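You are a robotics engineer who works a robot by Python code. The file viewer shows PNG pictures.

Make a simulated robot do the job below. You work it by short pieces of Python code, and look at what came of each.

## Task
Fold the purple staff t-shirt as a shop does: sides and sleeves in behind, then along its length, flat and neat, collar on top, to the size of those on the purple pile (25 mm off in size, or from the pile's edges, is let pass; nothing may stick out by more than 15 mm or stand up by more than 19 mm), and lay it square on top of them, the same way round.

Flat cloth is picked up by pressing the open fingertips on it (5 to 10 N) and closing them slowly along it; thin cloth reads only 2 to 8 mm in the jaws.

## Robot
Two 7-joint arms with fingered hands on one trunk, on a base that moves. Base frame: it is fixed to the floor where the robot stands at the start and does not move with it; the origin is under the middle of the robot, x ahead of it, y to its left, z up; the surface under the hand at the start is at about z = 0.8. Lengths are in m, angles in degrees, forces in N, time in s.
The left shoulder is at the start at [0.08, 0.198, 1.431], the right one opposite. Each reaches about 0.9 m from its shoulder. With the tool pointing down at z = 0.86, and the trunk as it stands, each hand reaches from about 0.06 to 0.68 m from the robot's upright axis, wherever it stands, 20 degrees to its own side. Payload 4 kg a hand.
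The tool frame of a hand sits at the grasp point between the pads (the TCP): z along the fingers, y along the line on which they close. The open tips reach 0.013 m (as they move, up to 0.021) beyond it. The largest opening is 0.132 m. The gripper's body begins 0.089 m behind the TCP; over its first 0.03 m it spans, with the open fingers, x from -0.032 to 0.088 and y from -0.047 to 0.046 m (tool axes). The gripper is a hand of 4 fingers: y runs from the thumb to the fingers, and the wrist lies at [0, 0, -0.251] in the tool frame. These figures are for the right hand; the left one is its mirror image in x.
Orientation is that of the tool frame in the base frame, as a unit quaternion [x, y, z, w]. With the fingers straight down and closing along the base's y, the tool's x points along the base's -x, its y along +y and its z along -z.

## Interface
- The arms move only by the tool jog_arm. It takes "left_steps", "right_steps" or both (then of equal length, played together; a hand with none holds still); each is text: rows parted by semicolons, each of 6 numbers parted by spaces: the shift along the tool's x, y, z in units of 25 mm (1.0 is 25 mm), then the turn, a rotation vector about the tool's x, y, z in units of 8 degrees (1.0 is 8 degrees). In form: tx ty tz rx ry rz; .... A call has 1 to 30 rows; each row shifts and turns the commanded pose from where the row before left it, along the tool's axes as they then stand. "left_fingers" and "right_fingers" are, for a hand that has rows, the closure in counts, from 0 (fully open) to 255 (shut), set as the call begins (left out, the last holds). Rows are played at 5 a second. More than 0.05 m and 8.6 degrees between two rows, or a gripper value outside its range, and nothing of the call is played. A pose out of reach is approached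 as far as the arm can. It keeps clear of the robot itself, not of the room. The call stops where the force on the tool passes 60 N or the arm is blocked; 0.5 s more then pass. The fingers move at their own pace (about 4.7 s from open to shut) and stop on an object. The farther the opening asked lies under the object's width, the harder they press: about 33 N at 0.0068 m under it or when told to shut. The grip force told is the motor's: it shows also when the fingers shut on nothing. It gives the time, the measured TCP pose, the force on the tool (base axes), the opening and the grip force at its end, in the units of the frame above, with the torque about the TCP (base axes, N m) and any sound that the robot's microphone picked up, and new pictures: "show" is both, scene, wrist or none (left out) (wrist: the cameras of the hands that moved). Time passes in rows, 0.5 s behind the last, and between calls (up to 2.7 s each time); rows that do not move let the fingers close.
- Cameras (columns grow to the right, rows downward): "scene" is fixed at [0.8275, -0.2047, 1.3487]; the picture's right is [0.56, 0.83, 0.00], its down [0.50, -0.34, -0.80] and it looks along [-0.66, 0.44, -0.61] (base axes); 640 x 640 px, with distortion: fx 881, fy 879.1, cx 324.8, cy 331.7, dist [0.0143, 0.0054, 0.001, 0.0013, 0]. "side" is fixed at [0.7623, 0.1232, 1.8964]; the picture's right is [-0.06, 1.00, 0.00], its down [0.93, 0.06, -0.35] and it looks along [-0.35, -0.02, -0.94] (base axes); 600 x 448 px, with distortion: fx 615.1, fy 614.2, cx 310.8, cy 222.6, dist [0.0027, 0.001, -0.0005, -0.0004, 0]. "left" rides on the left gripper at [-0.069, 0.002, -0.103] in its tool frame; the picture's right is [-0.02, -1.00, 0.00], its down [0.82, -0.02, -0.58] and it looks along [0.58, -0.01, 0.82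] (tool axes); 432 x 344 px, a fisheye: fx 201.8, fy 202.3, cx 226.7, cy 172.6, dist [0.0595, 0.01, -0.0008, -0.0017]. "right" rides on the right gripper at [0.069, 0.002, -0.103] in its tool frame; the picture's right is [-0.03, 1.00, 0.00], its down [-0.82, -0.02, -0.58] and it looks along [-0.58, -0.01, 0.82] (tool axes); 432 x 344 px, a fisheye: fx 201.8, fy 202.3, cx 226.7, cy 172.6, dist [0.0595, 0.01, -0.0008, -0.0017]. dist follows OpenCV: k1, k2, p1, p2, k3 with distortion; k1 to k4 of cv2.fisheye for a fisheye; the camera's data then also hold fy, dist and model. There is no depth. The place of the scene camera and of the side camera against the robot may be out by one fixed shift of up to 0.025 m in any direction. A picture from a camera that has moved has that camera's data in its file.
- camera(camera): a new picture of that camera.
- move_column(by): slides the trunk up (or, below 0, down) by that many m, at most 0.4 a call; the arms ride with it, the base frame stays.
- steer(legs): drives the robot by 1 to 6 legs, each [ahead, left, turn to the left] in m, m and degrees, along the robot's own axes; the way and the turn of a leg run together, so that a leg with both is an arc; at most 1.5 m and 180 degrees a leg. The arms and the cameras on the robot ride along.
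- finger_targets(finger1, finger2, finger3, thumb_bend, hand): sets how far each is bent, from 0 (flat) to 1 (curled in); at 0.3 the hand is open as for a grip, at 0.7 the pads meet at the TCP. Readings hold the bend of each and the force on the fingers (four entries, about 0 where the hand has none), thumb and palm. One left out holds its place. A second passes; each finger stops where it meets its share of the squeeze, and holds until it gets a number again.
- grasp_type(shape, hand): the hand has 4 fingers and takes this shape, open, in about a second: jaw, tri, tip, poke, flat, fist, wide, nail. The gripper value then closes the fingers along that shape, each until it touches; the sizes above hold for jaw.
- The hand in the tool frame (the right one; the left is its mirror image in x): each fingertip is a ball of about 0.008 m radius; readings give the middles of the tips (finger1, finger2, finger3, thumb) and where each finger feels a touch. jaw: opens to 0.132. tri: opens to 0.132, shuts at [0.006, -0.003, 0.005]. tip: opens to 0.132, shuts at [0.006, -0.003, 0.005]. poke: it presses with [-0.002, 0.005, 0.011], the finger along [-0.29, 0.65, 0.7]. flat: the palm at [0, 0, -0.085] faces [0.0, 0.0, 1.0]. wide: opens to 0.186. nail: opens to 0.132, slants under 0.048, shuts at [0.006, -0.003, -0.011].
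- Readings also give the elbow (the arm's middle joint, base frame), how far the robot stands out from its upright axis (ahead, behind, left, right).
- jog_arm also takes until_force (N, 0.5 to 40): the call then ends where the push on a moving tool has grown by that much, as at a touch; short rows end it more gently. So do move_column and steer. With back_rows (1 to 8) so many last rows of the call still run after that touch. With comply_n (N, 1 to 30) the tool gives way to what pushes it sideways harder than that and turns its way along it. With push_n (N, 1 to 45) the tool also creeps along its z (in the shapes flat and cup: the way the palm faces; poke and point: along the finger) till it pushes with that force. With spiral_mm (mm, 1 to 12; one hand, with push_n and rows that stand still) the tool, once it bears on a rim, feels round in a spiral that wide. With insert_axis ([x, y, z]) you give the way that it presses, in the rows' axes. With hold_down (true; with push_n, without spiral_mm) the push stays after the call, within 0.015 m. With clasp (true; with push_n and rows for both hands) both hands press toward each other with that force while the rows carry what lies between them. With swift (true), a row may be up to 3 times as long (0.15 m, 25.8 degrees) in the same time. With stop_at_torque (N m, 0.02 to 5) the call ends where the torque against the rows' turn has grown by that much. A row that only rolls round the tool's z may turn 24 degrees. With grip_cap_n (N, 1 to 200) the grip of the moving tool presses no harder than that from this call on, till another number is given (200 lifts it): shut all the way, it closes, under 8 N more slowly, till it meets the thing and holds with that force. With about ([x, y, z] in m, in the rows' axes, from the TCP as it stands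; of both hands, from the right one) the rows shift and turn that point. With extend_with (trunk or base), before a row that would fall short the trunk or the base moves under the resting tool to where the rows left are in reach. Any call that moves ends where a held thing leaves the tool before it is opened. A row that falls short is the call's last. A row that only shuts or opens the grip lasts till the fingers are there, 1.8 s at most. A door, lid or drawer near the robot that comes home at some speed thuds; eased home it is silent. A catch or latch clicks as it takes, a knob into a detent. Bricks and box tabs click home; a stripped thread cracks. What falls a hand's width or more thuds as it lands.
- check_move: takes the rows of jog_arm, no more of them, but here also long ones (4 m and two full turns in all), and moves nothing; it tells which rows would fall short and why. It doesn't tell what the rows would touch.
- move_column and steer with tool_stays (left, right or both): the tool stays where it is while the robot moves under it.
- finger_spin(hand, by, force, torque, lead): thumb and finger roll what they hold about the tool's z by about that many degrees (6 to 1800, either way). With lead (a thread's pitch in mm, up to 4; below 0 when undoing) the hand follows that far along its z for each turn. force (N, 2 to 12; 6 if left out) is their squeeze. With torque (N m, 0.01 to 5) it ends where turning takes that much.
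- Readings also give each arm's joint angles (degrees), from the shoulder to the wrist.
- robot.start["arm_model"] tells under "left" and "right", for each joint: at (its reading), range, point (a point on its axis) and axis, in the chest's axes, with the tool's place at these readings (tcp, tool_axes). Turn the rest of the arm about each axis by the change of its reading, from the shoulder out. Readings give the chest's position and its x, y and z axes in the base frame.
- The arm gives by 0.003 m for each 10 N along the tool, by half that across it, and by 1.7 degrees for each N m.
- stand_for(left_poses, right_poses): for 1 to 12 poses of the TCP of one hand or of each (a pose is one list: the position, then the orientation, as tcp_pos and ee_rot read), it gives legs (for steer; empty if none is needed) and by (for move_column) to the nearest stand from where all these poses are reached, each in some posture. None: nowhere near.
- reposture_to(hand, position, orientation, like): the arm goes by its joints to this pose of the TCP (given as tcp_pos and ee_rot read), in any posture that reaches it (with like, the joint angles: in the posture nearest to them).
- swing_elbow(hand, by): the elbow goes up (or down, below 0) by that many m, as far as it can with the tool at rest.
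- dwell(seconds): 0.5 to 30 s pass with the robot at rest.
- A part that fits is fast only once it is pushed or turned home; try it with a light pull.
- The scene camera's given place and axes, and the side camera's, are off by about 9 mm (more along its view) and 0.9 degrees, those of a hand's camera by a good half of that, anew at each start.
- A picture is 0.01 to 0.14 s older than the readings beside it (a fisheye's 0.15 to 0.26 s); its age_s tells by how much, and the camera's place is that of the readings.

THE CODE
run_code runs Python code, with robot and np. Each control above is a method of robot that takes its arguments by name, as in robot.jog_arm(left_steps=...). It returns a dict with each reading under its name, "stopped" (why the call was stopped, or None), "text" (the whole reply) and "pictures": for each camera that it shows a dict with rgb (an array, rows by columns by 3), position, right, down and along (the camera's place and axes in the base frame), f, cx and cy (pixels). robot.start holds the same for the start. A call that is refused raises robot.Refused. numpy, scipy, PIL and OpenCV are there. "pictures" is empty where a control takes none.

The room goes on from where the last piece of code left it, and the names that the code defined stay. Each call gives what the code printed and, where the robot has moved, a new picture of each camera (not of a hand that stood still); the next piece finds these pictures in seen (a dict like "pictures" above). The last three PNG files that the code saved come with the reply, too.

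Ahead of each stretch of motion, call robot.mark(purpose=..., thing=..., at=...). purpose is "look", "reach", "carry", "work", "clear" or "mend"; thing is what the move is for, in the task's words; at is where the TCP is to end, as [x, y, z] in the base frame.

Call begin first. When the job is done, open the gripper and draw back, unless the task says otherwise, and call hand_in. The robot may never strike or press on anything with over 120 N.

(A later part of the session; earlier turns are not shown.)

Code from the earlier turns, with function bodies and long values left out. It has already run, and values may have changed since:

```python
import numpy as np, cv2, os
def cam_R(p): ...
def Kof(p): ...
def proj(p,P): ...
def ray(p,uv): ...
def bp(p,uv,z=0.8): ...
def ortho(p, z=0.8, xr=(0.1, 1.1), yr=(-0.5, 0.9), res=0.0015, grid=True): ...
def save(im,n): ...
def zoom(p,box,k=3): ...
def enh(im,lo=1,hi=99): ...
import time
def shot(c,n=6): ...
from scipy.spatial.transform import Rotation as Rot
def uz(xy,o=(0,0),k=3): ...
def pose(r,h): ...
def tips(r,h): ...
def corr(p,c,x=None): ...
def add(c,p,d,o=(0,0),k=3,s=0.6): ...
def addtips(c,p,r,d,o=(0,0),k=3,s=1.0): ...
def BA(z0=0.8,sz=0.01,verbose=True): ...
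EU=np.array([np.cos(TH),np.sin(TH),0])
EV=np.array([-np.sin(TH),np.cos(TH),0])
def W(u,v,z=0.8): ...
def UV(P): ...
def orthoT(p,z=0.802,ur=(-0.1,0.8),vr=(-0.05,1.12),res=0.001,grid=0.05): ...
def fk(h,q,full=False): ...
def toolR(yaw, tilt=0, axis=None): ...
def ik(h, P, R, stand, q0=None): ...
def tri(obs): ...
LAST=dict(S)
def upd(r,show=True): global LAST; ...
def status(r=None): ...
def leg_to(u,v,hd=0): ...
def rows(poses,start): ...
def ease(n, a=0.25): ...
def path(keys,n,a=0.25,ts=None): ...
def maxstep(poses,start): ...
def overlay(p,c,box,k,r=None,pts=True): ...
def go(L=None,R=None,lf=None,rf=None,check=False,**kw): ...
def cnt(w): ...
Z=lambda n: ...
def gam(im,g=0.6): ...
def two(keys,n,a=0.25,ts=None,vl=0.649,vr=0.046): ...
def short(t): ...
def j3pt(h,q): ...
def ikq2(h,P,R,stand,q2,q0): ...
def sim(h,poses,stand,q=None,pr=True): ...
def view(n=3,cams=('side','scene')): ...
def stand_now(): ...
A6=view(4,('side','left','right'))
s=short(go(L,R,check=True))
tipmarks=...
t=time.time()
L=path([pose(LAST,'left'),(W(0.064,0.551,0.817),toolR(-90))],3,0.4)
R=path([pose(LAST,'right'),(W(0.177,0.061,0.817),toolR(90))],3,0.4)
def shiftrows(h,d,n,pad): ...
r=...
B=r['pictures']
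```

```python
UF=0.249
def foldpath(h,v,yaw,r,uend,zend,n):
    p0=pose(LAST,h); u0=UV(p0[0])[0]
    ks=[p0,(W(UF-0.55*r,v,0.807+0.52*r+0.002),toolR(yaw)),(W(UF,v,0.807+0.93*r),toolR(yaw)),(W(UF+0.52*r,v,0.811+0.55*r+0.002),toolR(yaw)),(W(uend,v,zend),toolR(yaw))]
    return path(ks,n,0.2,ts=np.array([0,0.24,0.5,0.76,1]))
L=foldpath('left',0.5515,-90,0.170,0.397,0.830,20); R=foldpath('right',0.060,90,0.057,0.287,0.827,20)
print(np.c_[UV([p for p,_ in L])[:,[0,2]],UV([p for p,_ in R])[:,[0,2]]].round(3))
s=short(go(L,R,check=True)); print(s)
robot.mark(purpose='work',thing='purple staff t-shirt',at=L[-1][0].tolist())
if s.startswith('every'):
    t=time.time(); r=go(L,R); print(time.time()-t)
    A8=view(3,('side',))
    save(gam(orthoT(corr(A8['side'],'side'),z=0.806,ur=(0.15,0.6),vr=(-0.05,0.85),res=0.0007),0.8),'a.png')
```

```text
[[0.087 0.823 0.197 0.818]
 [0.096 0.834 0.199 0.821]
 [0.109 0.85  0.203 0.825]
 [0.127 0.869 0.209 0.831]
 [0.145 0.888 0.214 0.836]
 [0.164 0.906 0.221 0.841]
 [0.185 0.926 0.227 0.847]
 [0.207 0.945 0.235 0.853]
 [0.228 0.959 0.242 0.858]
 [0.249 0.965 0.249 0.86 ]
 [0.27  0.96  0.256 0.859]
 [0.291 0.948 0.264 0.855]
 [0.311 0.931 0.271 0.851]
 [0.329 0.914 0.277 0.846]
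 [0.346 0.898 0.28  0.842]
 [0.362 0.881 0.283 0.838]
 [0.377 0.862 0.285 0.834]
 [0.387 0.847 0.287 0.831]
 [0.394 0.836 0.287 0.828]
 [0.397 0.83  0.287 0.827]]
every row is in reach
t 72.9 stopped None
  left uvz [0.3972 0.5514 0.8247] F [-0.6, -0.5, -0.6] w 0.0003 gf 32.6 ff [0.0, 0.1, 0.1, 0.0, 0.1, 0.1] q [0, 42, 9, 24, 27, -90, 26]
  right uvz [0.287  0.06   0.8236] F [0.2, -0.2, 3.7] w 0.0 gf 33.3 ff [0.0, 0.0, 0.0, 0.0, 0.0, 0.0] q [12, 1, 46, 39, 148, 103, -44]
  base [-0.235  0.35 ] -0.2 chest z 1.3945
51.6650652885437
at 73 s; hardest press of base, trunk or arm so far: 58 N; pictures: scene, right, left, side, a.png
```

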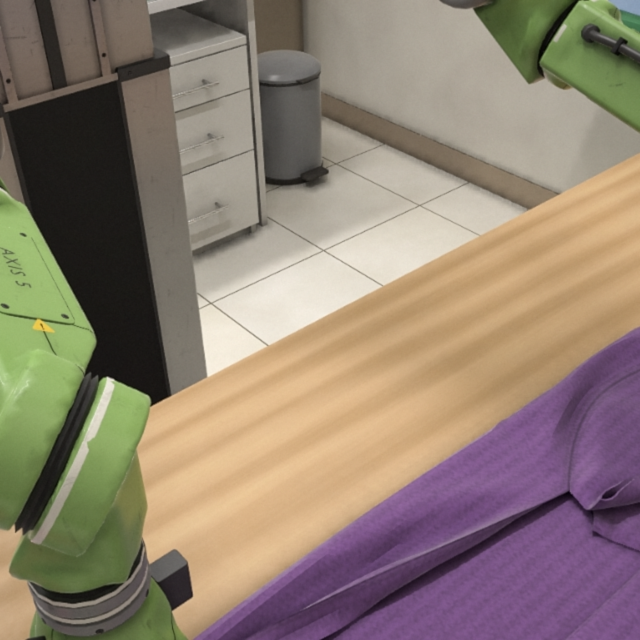

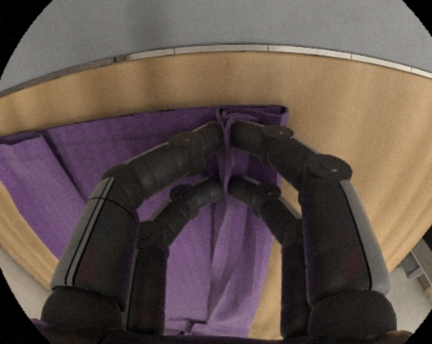

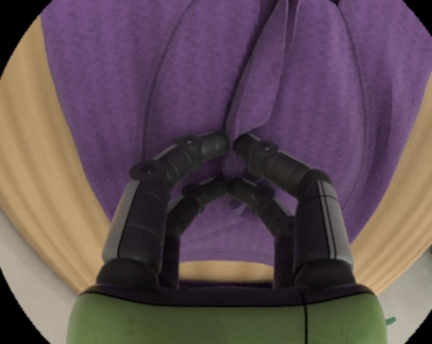

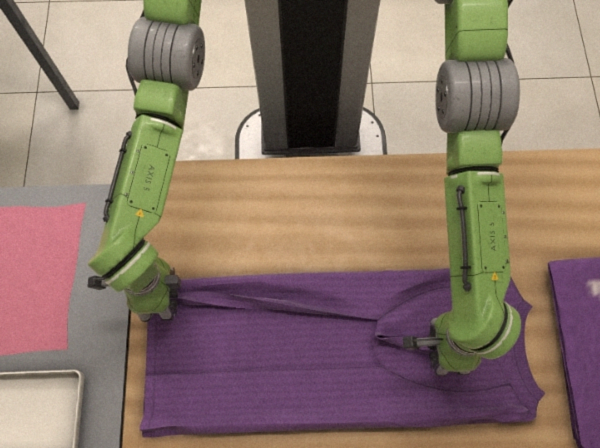

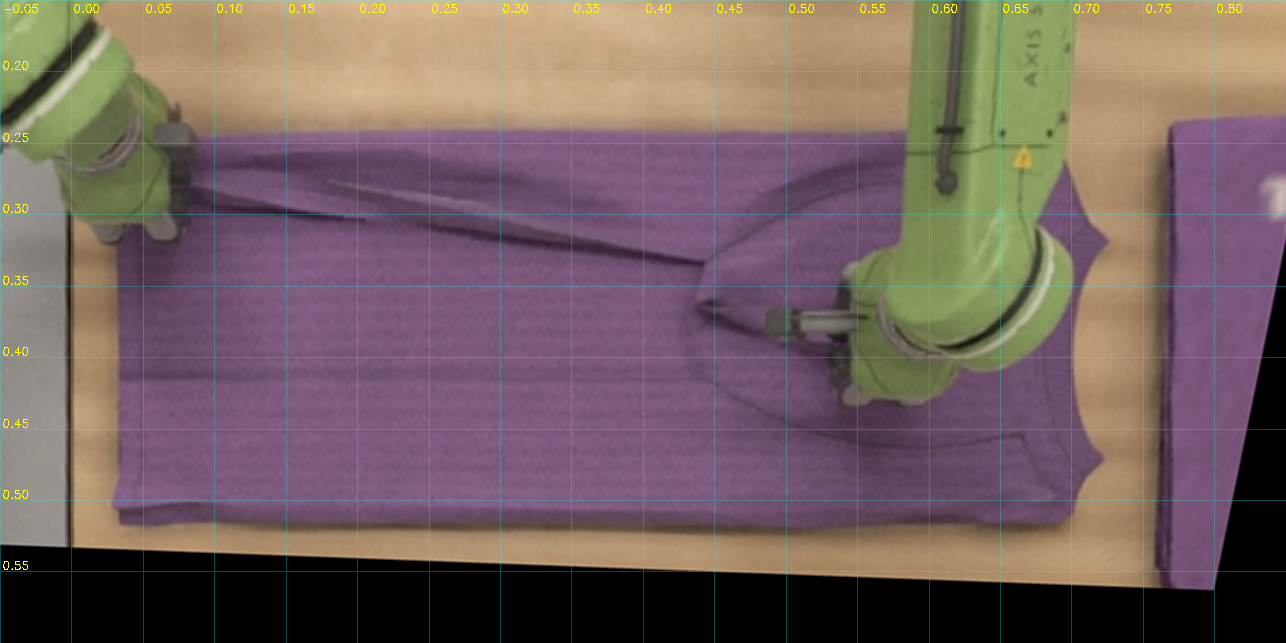

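```python
t=time.time()
robot.mark(purpose='work',thing='purple staff t-shirt',at=W(0.405,0.5515,0.828).tolist())
L=path([pose(LAST,'left'),(W(0.405,0.5525,0.829),toolR(-90))],2,0.4); R=path([pose(LAST,'right'),(W(0.293,0.059,0.828),toolR(90))],2,0.4)
r=go(L,R)
robot.mark(purpose='clear',thing='purple staff t-shirt',at=W(0.405,0.5515,0.828).tolist())
r=upd(robot.jog_arm(left_steps=Z(9),right_steps=Z(9),left_fingers=cnt(0.06),right_fingers=cnt(0.06)))
A9=view(3,('side','left','right','scene'))
save(np.hstack([gam(zoom(A9['left'],(130,0,330,260),4),0.7),gam(zoom(A9['right'],(130,84,330,344),4),0.7)]),'a.png')
save(gam(orthoT(corr(A9['side'],'side'),z=0.806,ur=(0.15,0.6),vr=(-0.05,0.85),res=0.0007),0.8),'b.png')
print(time.time()-t)
```

```text
t 74.7 stopped None
  left uvz [0.4042 0.552  0.829 ] F [-0.5, -0.4, -0.7] w 0.0003 gf 32.9 ff [0.0, 0.0, 0.1, 0.0, 0.0, 0.0] q [0, 44, 8, 23, 26, -89, 26]
  right uvz [0.2933 0.0592 0.8275] F [-1.0, -0.5, -1.1] w 0.0 gf 33.0 ff [0.0, 0.1, 0.0, 0.0, 0.1, 0.0] q [12, 2, 46, 38, 148, 103, -44]
  base [-0.235  0.35 ] -0.2 chest z 1.3944
t 77.3 stopped None
  left uvz [0.4043 0.5524 0.8287] F [-0.3, -0.2, -0.6] w 0.0352 gf 0.7 ff [0.0, 0.0, 0.0, 0.1, 0.1, 0.0] q [0, 44, 7, 23, 26, -88, 26]
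  right uvz [0.2933 0.0591 0.8275] F [-0.8, -0.7, -1.3] w 0.0605 gf 0.1 ff [0.0, 0.1, 0.0, 0.0, 0.0, 0.1] q [12, 2, 46, 38, 148, 103, -44]
  base [-0.235  0.35 ] -0.2 chest z 1.3944
49.35970687866211
at 77 s; hardest press of base, trunk or arm so far: 58 N; pictures: scene, right, left, side, a.png, b.png
```

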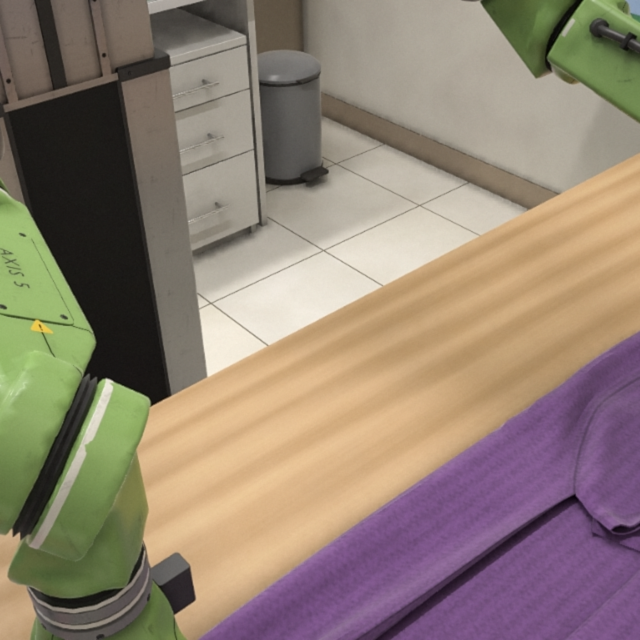

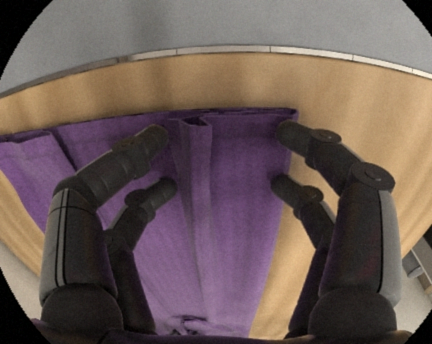

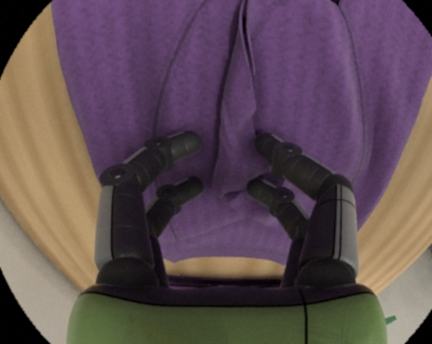

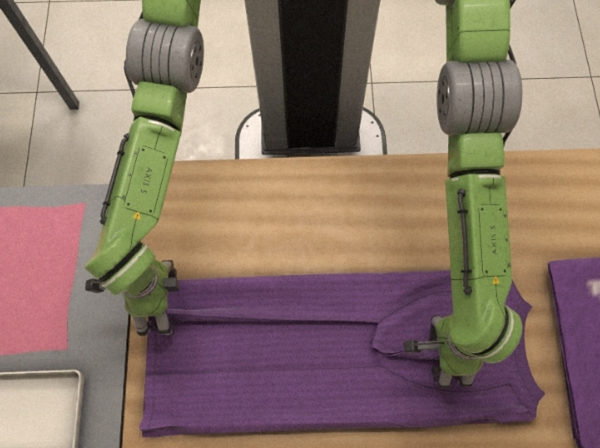

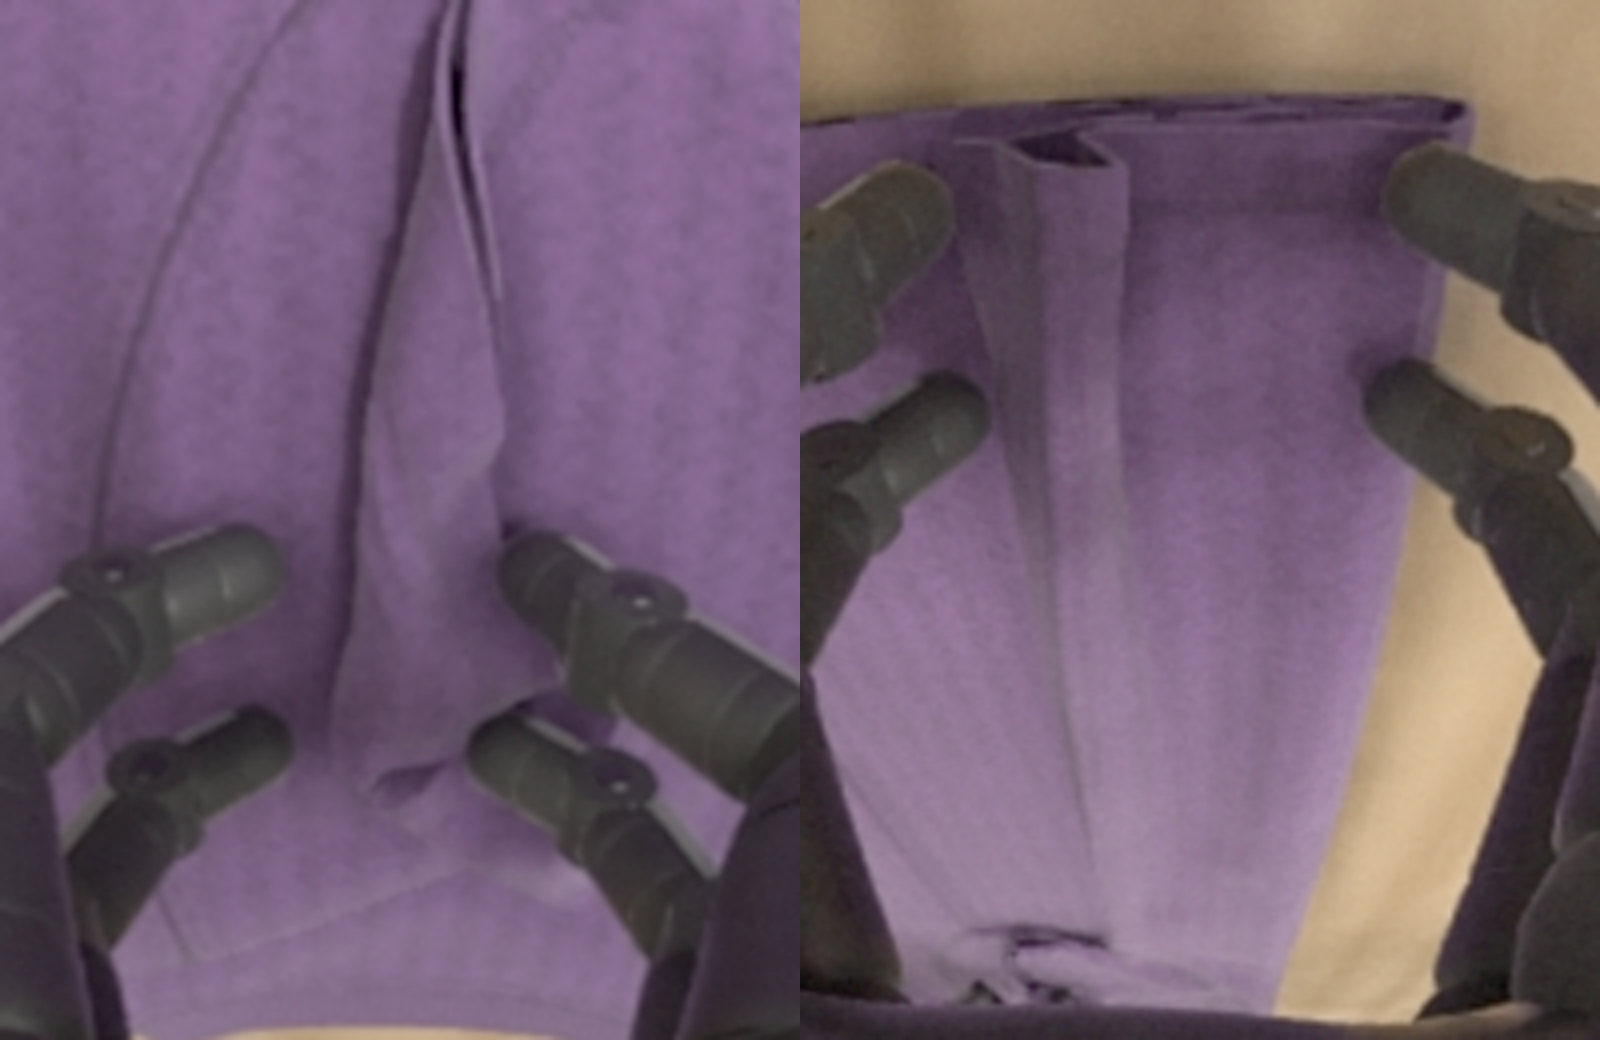

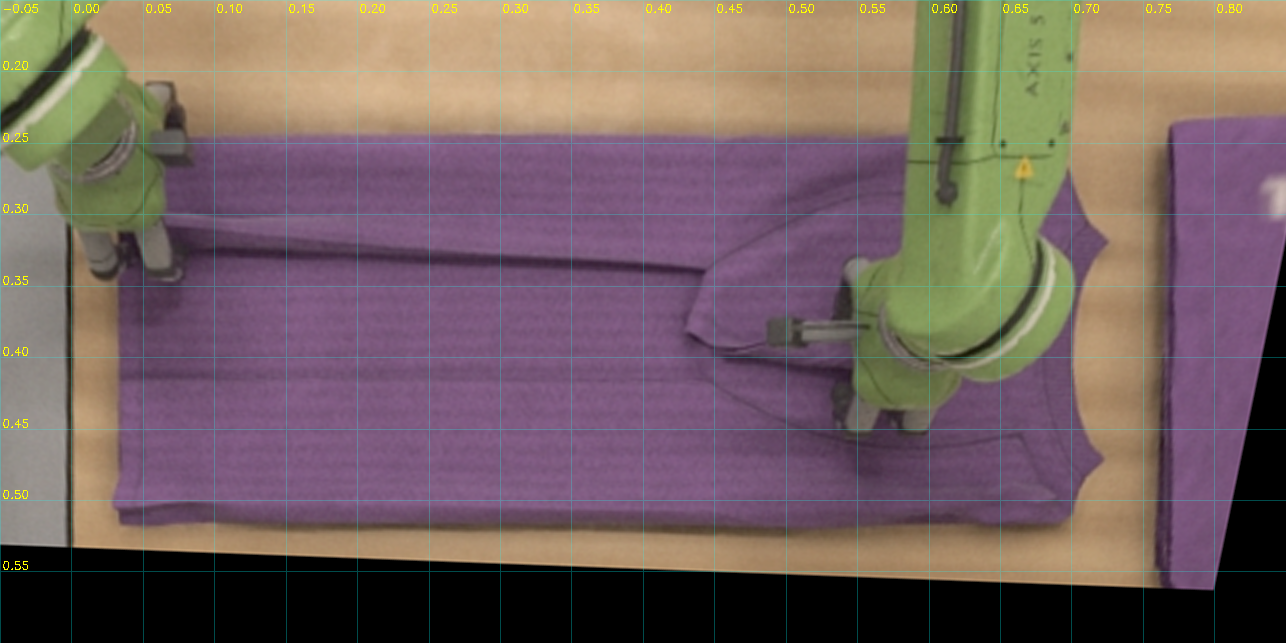

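```python
t=time.time()
def ballpose(h,u,v,z,tilt,half):
    # pose that puts the middle of the near jaw's tips at (u,v,z)
    R_=toolR(-90 if h=='left' else 90,tilt); y=-half if h=='left' else half
    return (W(u,v,z)-R_.apply([0,y,0.005]),R_)
L=path([pose(LAST,'left'),ballpose('left',0.40,0.553,0.8235,-10,0.038),ballpose('left',0.44,0.554,0.8235,-20,0.038),ballpose('left',0.468,0.554,0.826,-26,0.038),ballpose('left',0.475,0.554,0.86,-26,0.038)],14,0.2)
R=path([pose(LAST,'right'),ballpose('right',0.285,0.059,0.821,0,0.038),ballpose('right',0.315,0.059,0.8205,0,0.038),ballpose('right',0.342,0.059,0.823,0,0.038),ballpose('right',0.35,0.059,0.86,0,0.038)],14,0.2)
s=short(go(L,R,check=True)); print(s, robot.camera(camera='left')['text'])
robot.mark(purpose='work',thing='purple staff t-shirt',at=L[-1][0].tolist())
if s.startswith('every'):
    r=go(L,R)
    A10=view(3,('side','left','right','scene'))
    save(np.hstack([gam(zoom(A10['left'],(150,0,350,260),4),0.7),gam(zoom(A10['right'],(150,84,350,344),4),0.7)]),'a.png')
    save(gam(orthoT(corr(A10['side'],'side'),z=0.806,ur=(0.15,0.6),vr=(-0.05,0.85),res=0.0007),0.8),'b.png')
print(time.time()-t)
```

```text
every row is in reach taken
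t 81.3 stopped None
  left uvz [0.5063 0.5539 0.882 ] F [0.8, 1.0, -1.6] w 0.0598 gf 0.1 ff [0.0, 0.0, 0.0, 0.1, 0.0, 0.0] q [1, 35, 13, 37, 20, -69, 18]
  right uvz [0.3877 0.0586 0.8655] F [0.5, 0.9, 0.0] w 0.0605 gf 0.0 ff [0.0, 0.0, 0.1, 0.0, 0.1, 0.0] q [10, 31, 29, 21, 151, 98, -39]
  base [-0.235  0.35 ] -0.2 chest z 1.3961
48.76134657859802
at 81 s; hardest press of base, trunk or arm so far: 58 N; pictures: scene, right, left, side, a.png, b.png
```

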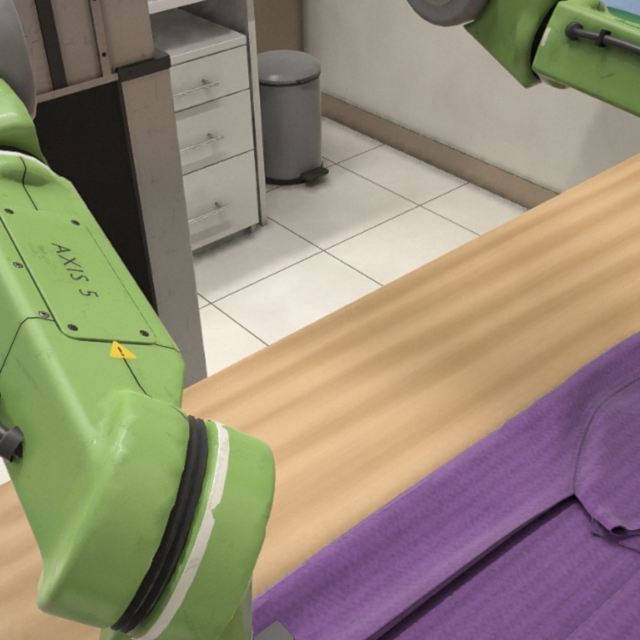

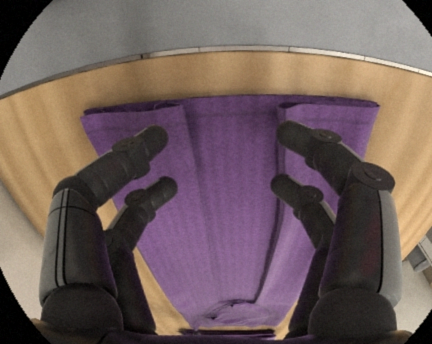

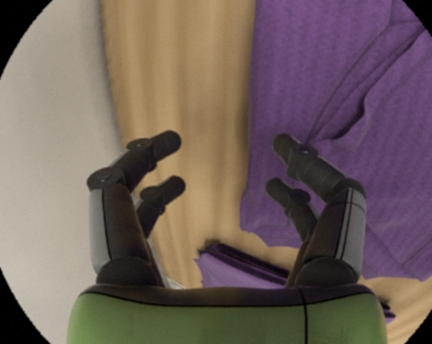

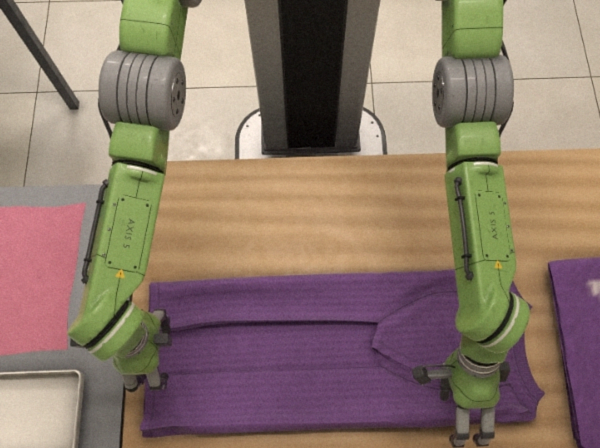

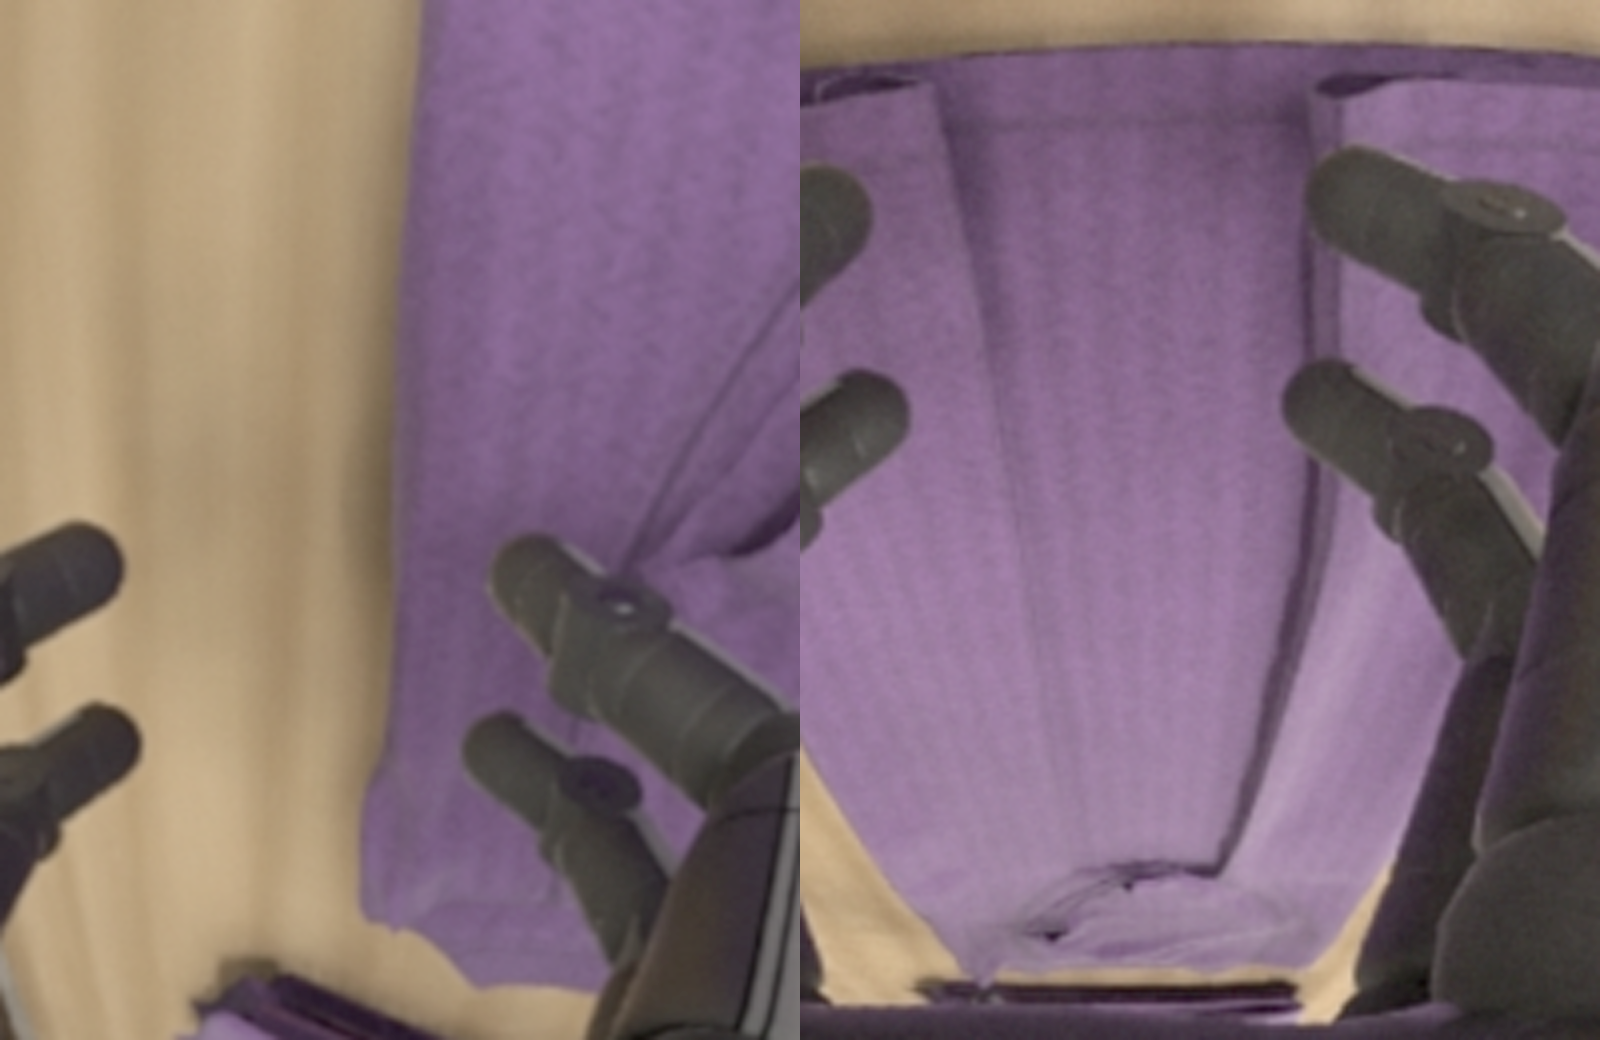

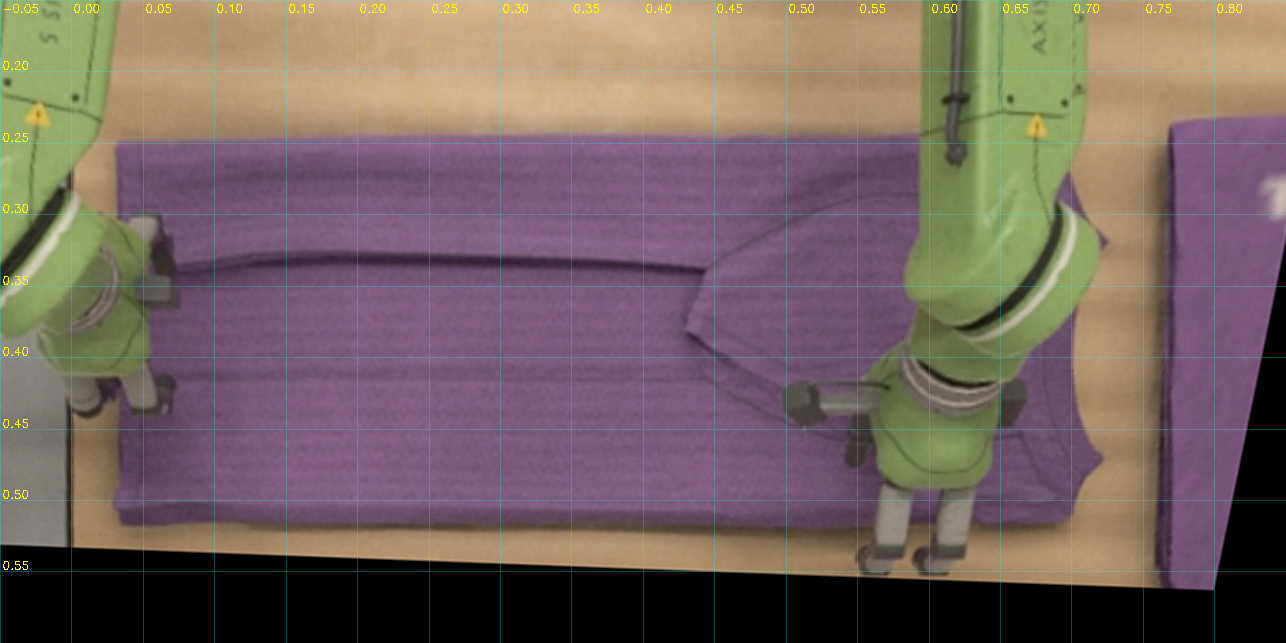

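```python
def segd(a,b,c,d):
    s=np.linspace(0,1,25)[:,None]; P=a+s*(b-a); Q=c+s*(d-c)
    return np.linalg.norm(P[:,None]-Q[None],axis=2).min()
def caps(h,q):
    p,Rm,pts=fk(h,q,True); w=p-0.251*Rm[:,2]; cam=p+Rm@np.array([-0.069 if h=='left' else 0.069,0,-0.103])
    return [(pts[2],pts[3],0.06,'upper'),(pts[3],w,0.045,'fore'),(w,p-0.11*Rm[:,2],0.05,'wrist'),(p-0.11*Rm[:,2],p,0.04,'hand'),(cam,cam,0.022,'cam')]
def clear(ql,qr):
    best=min(((segd(a,b,c,d)-r1-r2,n1,n2) for a,b,r1,n1 in caps('left',ql) for c,d,r2,n2 in caps('right',qr)))
    return round(float(best[0]),3),best[1],best[2]
def sim2(L,R,stand,ql=None,qr=None,every=3):
    ql=np.array(LAST['left_joint angles'] if ql is None else ql,float); qr=np.array(LAST['right_joint angles'] if qr is None else qr,float)
    worst=1
    for i,(a,b) in enumerate(zip(L,R)):
        ql,e1,f1=ik('left',a[0],a[1],stand,ql); qr,e2,f2=ik('right',b[0],b[1],stand,qr); c=clear(ql,qr); worst=min(worst,c[0])
        if i%every==0 or i==len(L)-1 or max(e1,e2)>2: print('  ',i,ql.round().astype(int).tolist(),round(e1),qr.round().astype(int).tolist(),round(e2),c,j3pt('right',qr)[:2].round(2),j3pt('left',ql)[:2].round(2))
    print('   worst',worst); return ql,qr
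def TR(yaw,fwd=0,lean=0):
    # fwd<0: fingers point away from the robot; lean>0: wrist leans toward +v
    return Rot.from_rotvec(np.radians(-lean)*EU)*toolR(yaw,fwd)
print((-TR(0,0,20).apply([0,0,1]))@EV)
st=stand_now(); du,dv=st[0]+0.03,st[1]-0.22
L=path([pose(LAST,'left'),(W(0.36,0.42,0.93),TR(-125,-12)),(W(0.48+du,0.066+dv,0.915),TR(-180))],16,0.2)
R=path([pose(LAST,'right'),(W(0.2,0.12,0.92),TR(50)),(W(0.285+du,0.066+dv,0.915),TR(0))],16,0.2)
print(maxstep(L,pose(LAST,'left')),maxstep(R,pose(LAST,'right')))
ql,qr=sim2(L,R,st); print(short(go(L,R,check=True)))
print('pinch'); st2=(-0.03,0.22,0,1.35)
l1=(W(0.48,0.06,0.82),TR(-180)); r1=(W(0.285,0.06,0.82),TR(0))
ql,qr=sim2([l1],[r1],st2,ql,qr)
print('ramp1'); l2=(W(0.48,0.22,1.05),TR(-180,-8,18)); r2=(W(0.285,0.22,1.05),TR(0,-8,-22))
ql,qr=sim2(path([l1,l2],6),path([r1,r2],6),st2,ql,qr,2)
print('ramp2'); st3=(-0.03,0.44,0,1.35); l2=(W(0.48,0.44,1.05),l2[1]); r2=(W(0.285,0.44,1.05),r2[1])
l3=(W(0.48,0.66,0.835),TR(-180,0,22)); r3=(W(0.285,0.66,0.835),TR(0,0,-28))
ql,qr=sim2(path([l2,l3],6),path([r2,r3],6),st3,ql,qr,2)
```

```text
0.3420201433256687
(np.float64(0.03406333610230765), np.float64(7.576190601874634)) (np.float64(0.02617034947854006), np.float64(8.913661419229168))
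   0 [1, 34, 14, 38, 20, -71, 17] 0 [10, 30, 30, 22, 150, 99, -38] 0 (0.29, 'upper', 'upper') [ 0.16 -0.21] [0.17 0.2 ]
   3 [-5, 17, 28, 53, 28, -93, 17] 0 [9, 5, 51, 36, 143, 113, -32] 0 (0.275, 'upper', 'upper') [ 0.09 -0.2 ] [0.13 0.19]
   6 [-14, 10, 36, 57, 33, -110, 17] 0 [7, -16, 65, 51, 137, 124, -21] 0 (0.208, 'cam', 'wrist') [ 0.03 -0.19] [0.11 0.19]
   9 [-23, 10, 37, 56, 38, -117, 8] 0 [4, -33, 69, 67, 134, 129, -3] 0 (0.126, 'cam', 'wrist') [-0.01 -0.19] [0.11 0.19]
   12 [-33, 19, 32, 48, 40, -119, -3] 0 [-3, -45, 65, 84, 132, 131, 29] 0 (0.053, 'cam', 'wrist') [-0.04 -0.2 ] [0.13 0.17]
   15 [-39, 33, 22, 38, 37, -114, -13] 0 [-11, -50, 59, 94, 132, 131, 53] 0 (0.029, 'fore', 'wrist') [-0.05 -0.22] [0.15 0.14]
   worst 0.029
every row is in reach
pinch
   0 [-40, 40, 11, 32, 31, -100, -20] 0 [-9, -46, 52, 91, 139, 120, 58] 0 (0.035, 'fore', 'wrist') [-0.04 -0.22] [0.16 0.13]
   worst 0.035
ramp1
   0 [-38, 30, 20, 41, 36, -108, -17] 0 [-11, -48, 54, 94, 139, 123, 58] 0 (0.039, 'fore', 'wrist') [-0.04 -0.22] [0.15 0.14]
   2 [-30, 9, 43, 59, 52, -129, -11] 0 [-18, -52, 64, 103, 139, 136, 61] 0 (0.06, 'cam', 'wrist') [-0.05 -0.24] [0.1  0.18]
   4 [-20, -4, 63, 65, 70, -144, -6] 0 [-26, -52, 73, 106, 137, 146, 67] 0 (0.071, 'cam', 'wrist') [-0.04 -0.25] [0.07 0.2 ]
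   5 [-17, -6, 68, 64, 75, -147, -5] 0 [-27, -51, 76, 106, 137, 148, 68] 0 (0.073, 'cam', 'hand') [-0.04 -0.26] [0.06 0.2 ]
   worst 0.039
ramp2
   0 [-14, -8, 65, 67, 75, -145, -9] 0 [-31, -46, 69, 106, 140, 143, 75] 0 (0.073, 'fore', 'wrist') [-0.02 -0.26] [0.06 0.2 ]
   2 [0, -8, 52, 69, 74, -138, -29] 0 [-43, -30, 51, 96, 155, 119, 98] 0 (0.058, 'fore', 'wrist') [ 0.02 -0.25] [0.06 0.2 ]
   4 [12, 0, 37, 63, 69, -130, -51] 0 [-50, 3, 3, 102, 164, 104, 110] 0 (0.048, 'fore', 'wrist') [ 0.08 -0.19] [0.08 0.2 ]
   5 [15, 4, 33, 60, 67, -127, -56] 0 [-53, 14, -12, 103, 164, 100, 114] 2 (0.039, 'fore', 'wrist') [ 0.1  -0.17] [0.09 0.2 ]
   worst 0.039
at 81 s; hardest press of base, trunk or arm so far: 58 N; pictures: scene, side
```

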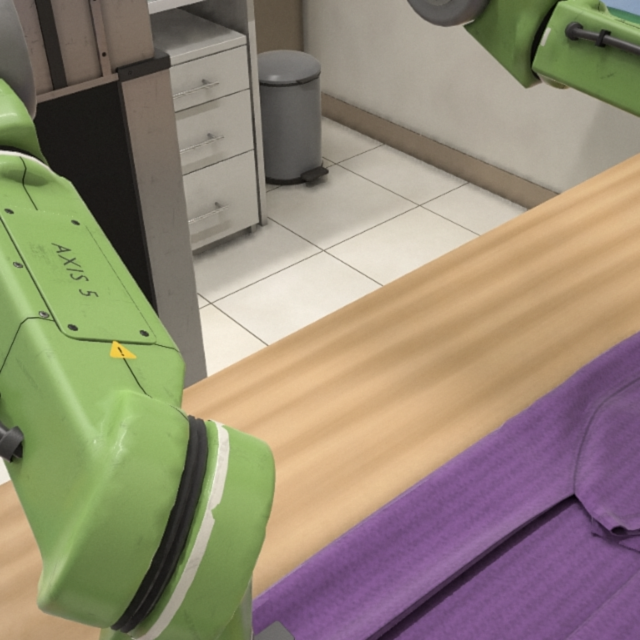

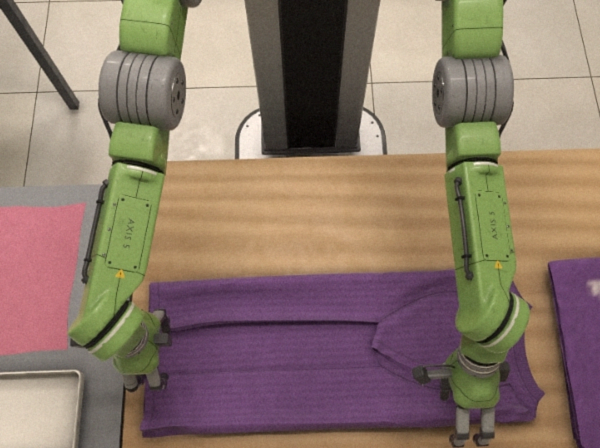

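```python
t=time.time()
robot.mark(purpose='reach',thing='purple staff t-shirt',at=W(0.478,0.072,0.82).tolist())
st=stand_now(); SU,SV=-0.035,0.24; du,dv=st[0]-SU,st[1]-SV
L=path([pose(LAST,'left'),(W(0.37,0.42,0.93),TR(-125,-12)),(W(0.478+du,0.072+dv,0.925),TR(-180))],19,0.2)
R=path([pose(LAST,'right'),(W(0.2,0.11,0.92),TR(42)),(W(0.286+du,0.072+dv,0.925),TR(0))],19,0.2)
print(maxstep(L,pose(LAST,'left')),maxstep(R,pose(LAST,'right')))
sim2(L,R,st,every=6); s=short(go(L,R,check=True)); print(s)
if s.startswith('every'):
    r=go(L,R,lf=cnt(0.042),rf=cnt(0.042)); print(clear(LAST['left_joint angles'],LAST['right_joint angles']))
print(time.time()-t)
```

```text
(np.float64(0.029403058457929395), np.float64(6.1168915971109135)) (np.float64(0.021506649374663768), np.float64(6.457416986072403))
   0 [1, 35, 13, 37, 20, -70, 17] 0 [10, 31, 29, 22, 150, 98, -38] 0 (0.291, 'upper', 'upper') [ 0.16 -0.21] [0.17 0.2 ]
   6 [-11, 13, 33, 55, 31, -105, 16] 0 [9, -8, 60, 45, 139, 120, -22] 0 (0.242, 'cam', 'wrist') [ 0.06 -0.19] [0.12 0.19]
   12 [-27, 15, 35, 52, 38, -118, 4] 0 [4, -37, 68, 72, 133, 130, 8] 0 (0.102, 'cam', 'wrist') [-0.02 -0.19] [0.12 0.18]
   18 [-40, 37, 20, 36, 37, -113, -13] 0 [-7, -50, 62, 93, 131, 133, 48] 0 (0.029, 'fore', 'wrist') [-0.05 -0.21] [0.16 0.13]
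   worst 0.029
every row is in reach
t 86.3 stopped None
  left uvz [0.2782 0.1821 0.923 ] F [-0.5, 0.6, -0.7] w 0.0419 gf 0.1 ff [0.0, 0.1, 0.0, 0.0, 0.0, 0.1] q [-40, 37, 19, 37, 37, -113, -12]
  right uvz [0.0862 0.1811 0.9241] F [0.4, -0.6, 2.1] w 0.0413 gf 0.0 ff [0.0, 0.0, 0.0, 0.0, 0.1, 0.0] q [-7, -52, 64, 93, 132, 131, 49]
  base [-0.235  0.35 ] -0.2 chest z 1.397
(0.029, 'fore', 'wrist')
4.55310320854187
at 86 s; hardest press of base, trunk or arm so far: 58 N; pictures: scene, right, left, side
```

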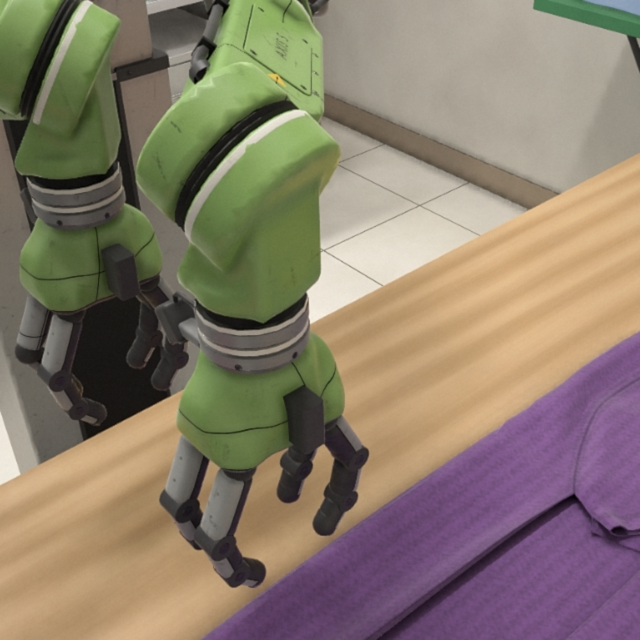

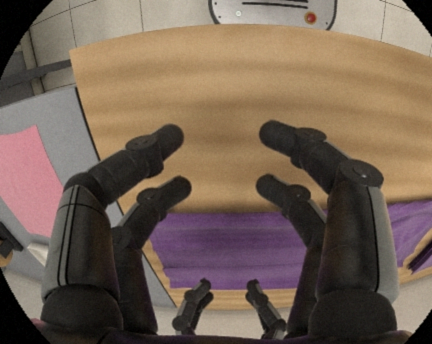

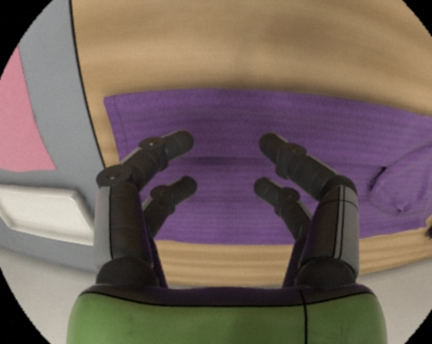

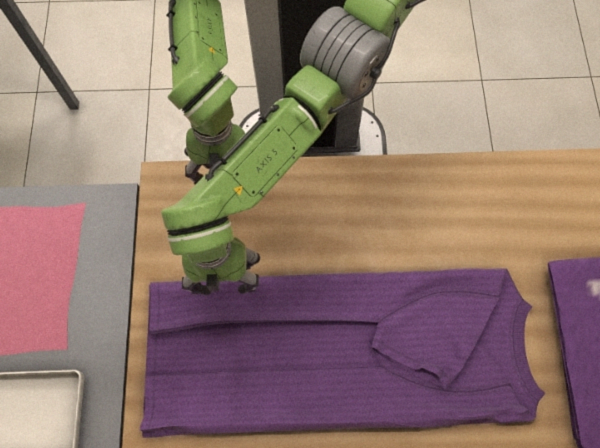

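```python
t=time.time()
A11=view(5,('side',))
save(gam(orthoT(corr(A11['side'],'side'),z=0.808,ur=(0.2,0.57),vr=(-0.02,0.8),res=0.00055),0.8),'a.png')
r=upd(robot.steer(legs=[leg_to(SU,SV)]))
if r['stopped'] is None:
    r=upd(robot.move_column(by=-0.065))
    A12=view(3,('left','right'))
    ur,vr=(0.22,0.55),(-0.02,0.22)
    a=tipmarks(gam(orthoT(corr(A12['right'],'right'),z=0.809,ur=ur,vr=vr,res=0.00035),0.8),ur,vr,0.00035)
    b=tipmarks(gam(orthoT(corr(A12['left'],'left'),z=0.809,ur=ur,vr=vr,res=0.00035),0.8),ur,vr,0.00035)
    save(np.hstack([a,b]),'b.png')
print(time.time()-t)
```

```text
t 88.8 stopped None
  left uvz [0.4804 0.075  0.9233] F [-0.6, 0.4, -0.8] w 0.0419 gf 0.0 ff [0.0, 0.0, 0.1, 0.1, 0.0, 0.1] q [-40, 37, 19, 37, 37, -114, -12]
  right uvz [0.2881 0.0737 0.9243] F [-0.3, 0.3, 0.0] w 0.0413 gf 0.0 ff [0.1, 0.0, 0.0, 0.0, 0.1, 0.1] q [-7, -52, 64, 93, 132, 131, 49]
  base [-0.035  0.244] 0.2 chest z 1.397
t 90.1 stopped None
  left uvz [0.4793 0.0755 0.8591] F [1.4, 0.6, 0.6] w 0.0419 gf 0.1 ff [0.0, 0.1, 0.0, 0.0, 0.0, 0.0] q [-40, 37, 19, 37, 37, -114, -12]
  right uvz [0.2875 0.0741 0.8603] F [1.1, 0.1, -0.7] w 0.0413 gf 0.2 ff [0.1, 0.0, 0.0, 0.0, 0.0, 0.1] q [-7, -52, 64, 93, 132, 132, 49]
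  base [-0.035  0.244] 0.2 chest z 1.3319
8.913077116012573
at 90 s; hardest press of base, trunk or arm so far: 58 N; pictures: scene, right, left, side, a.png, b.png
```

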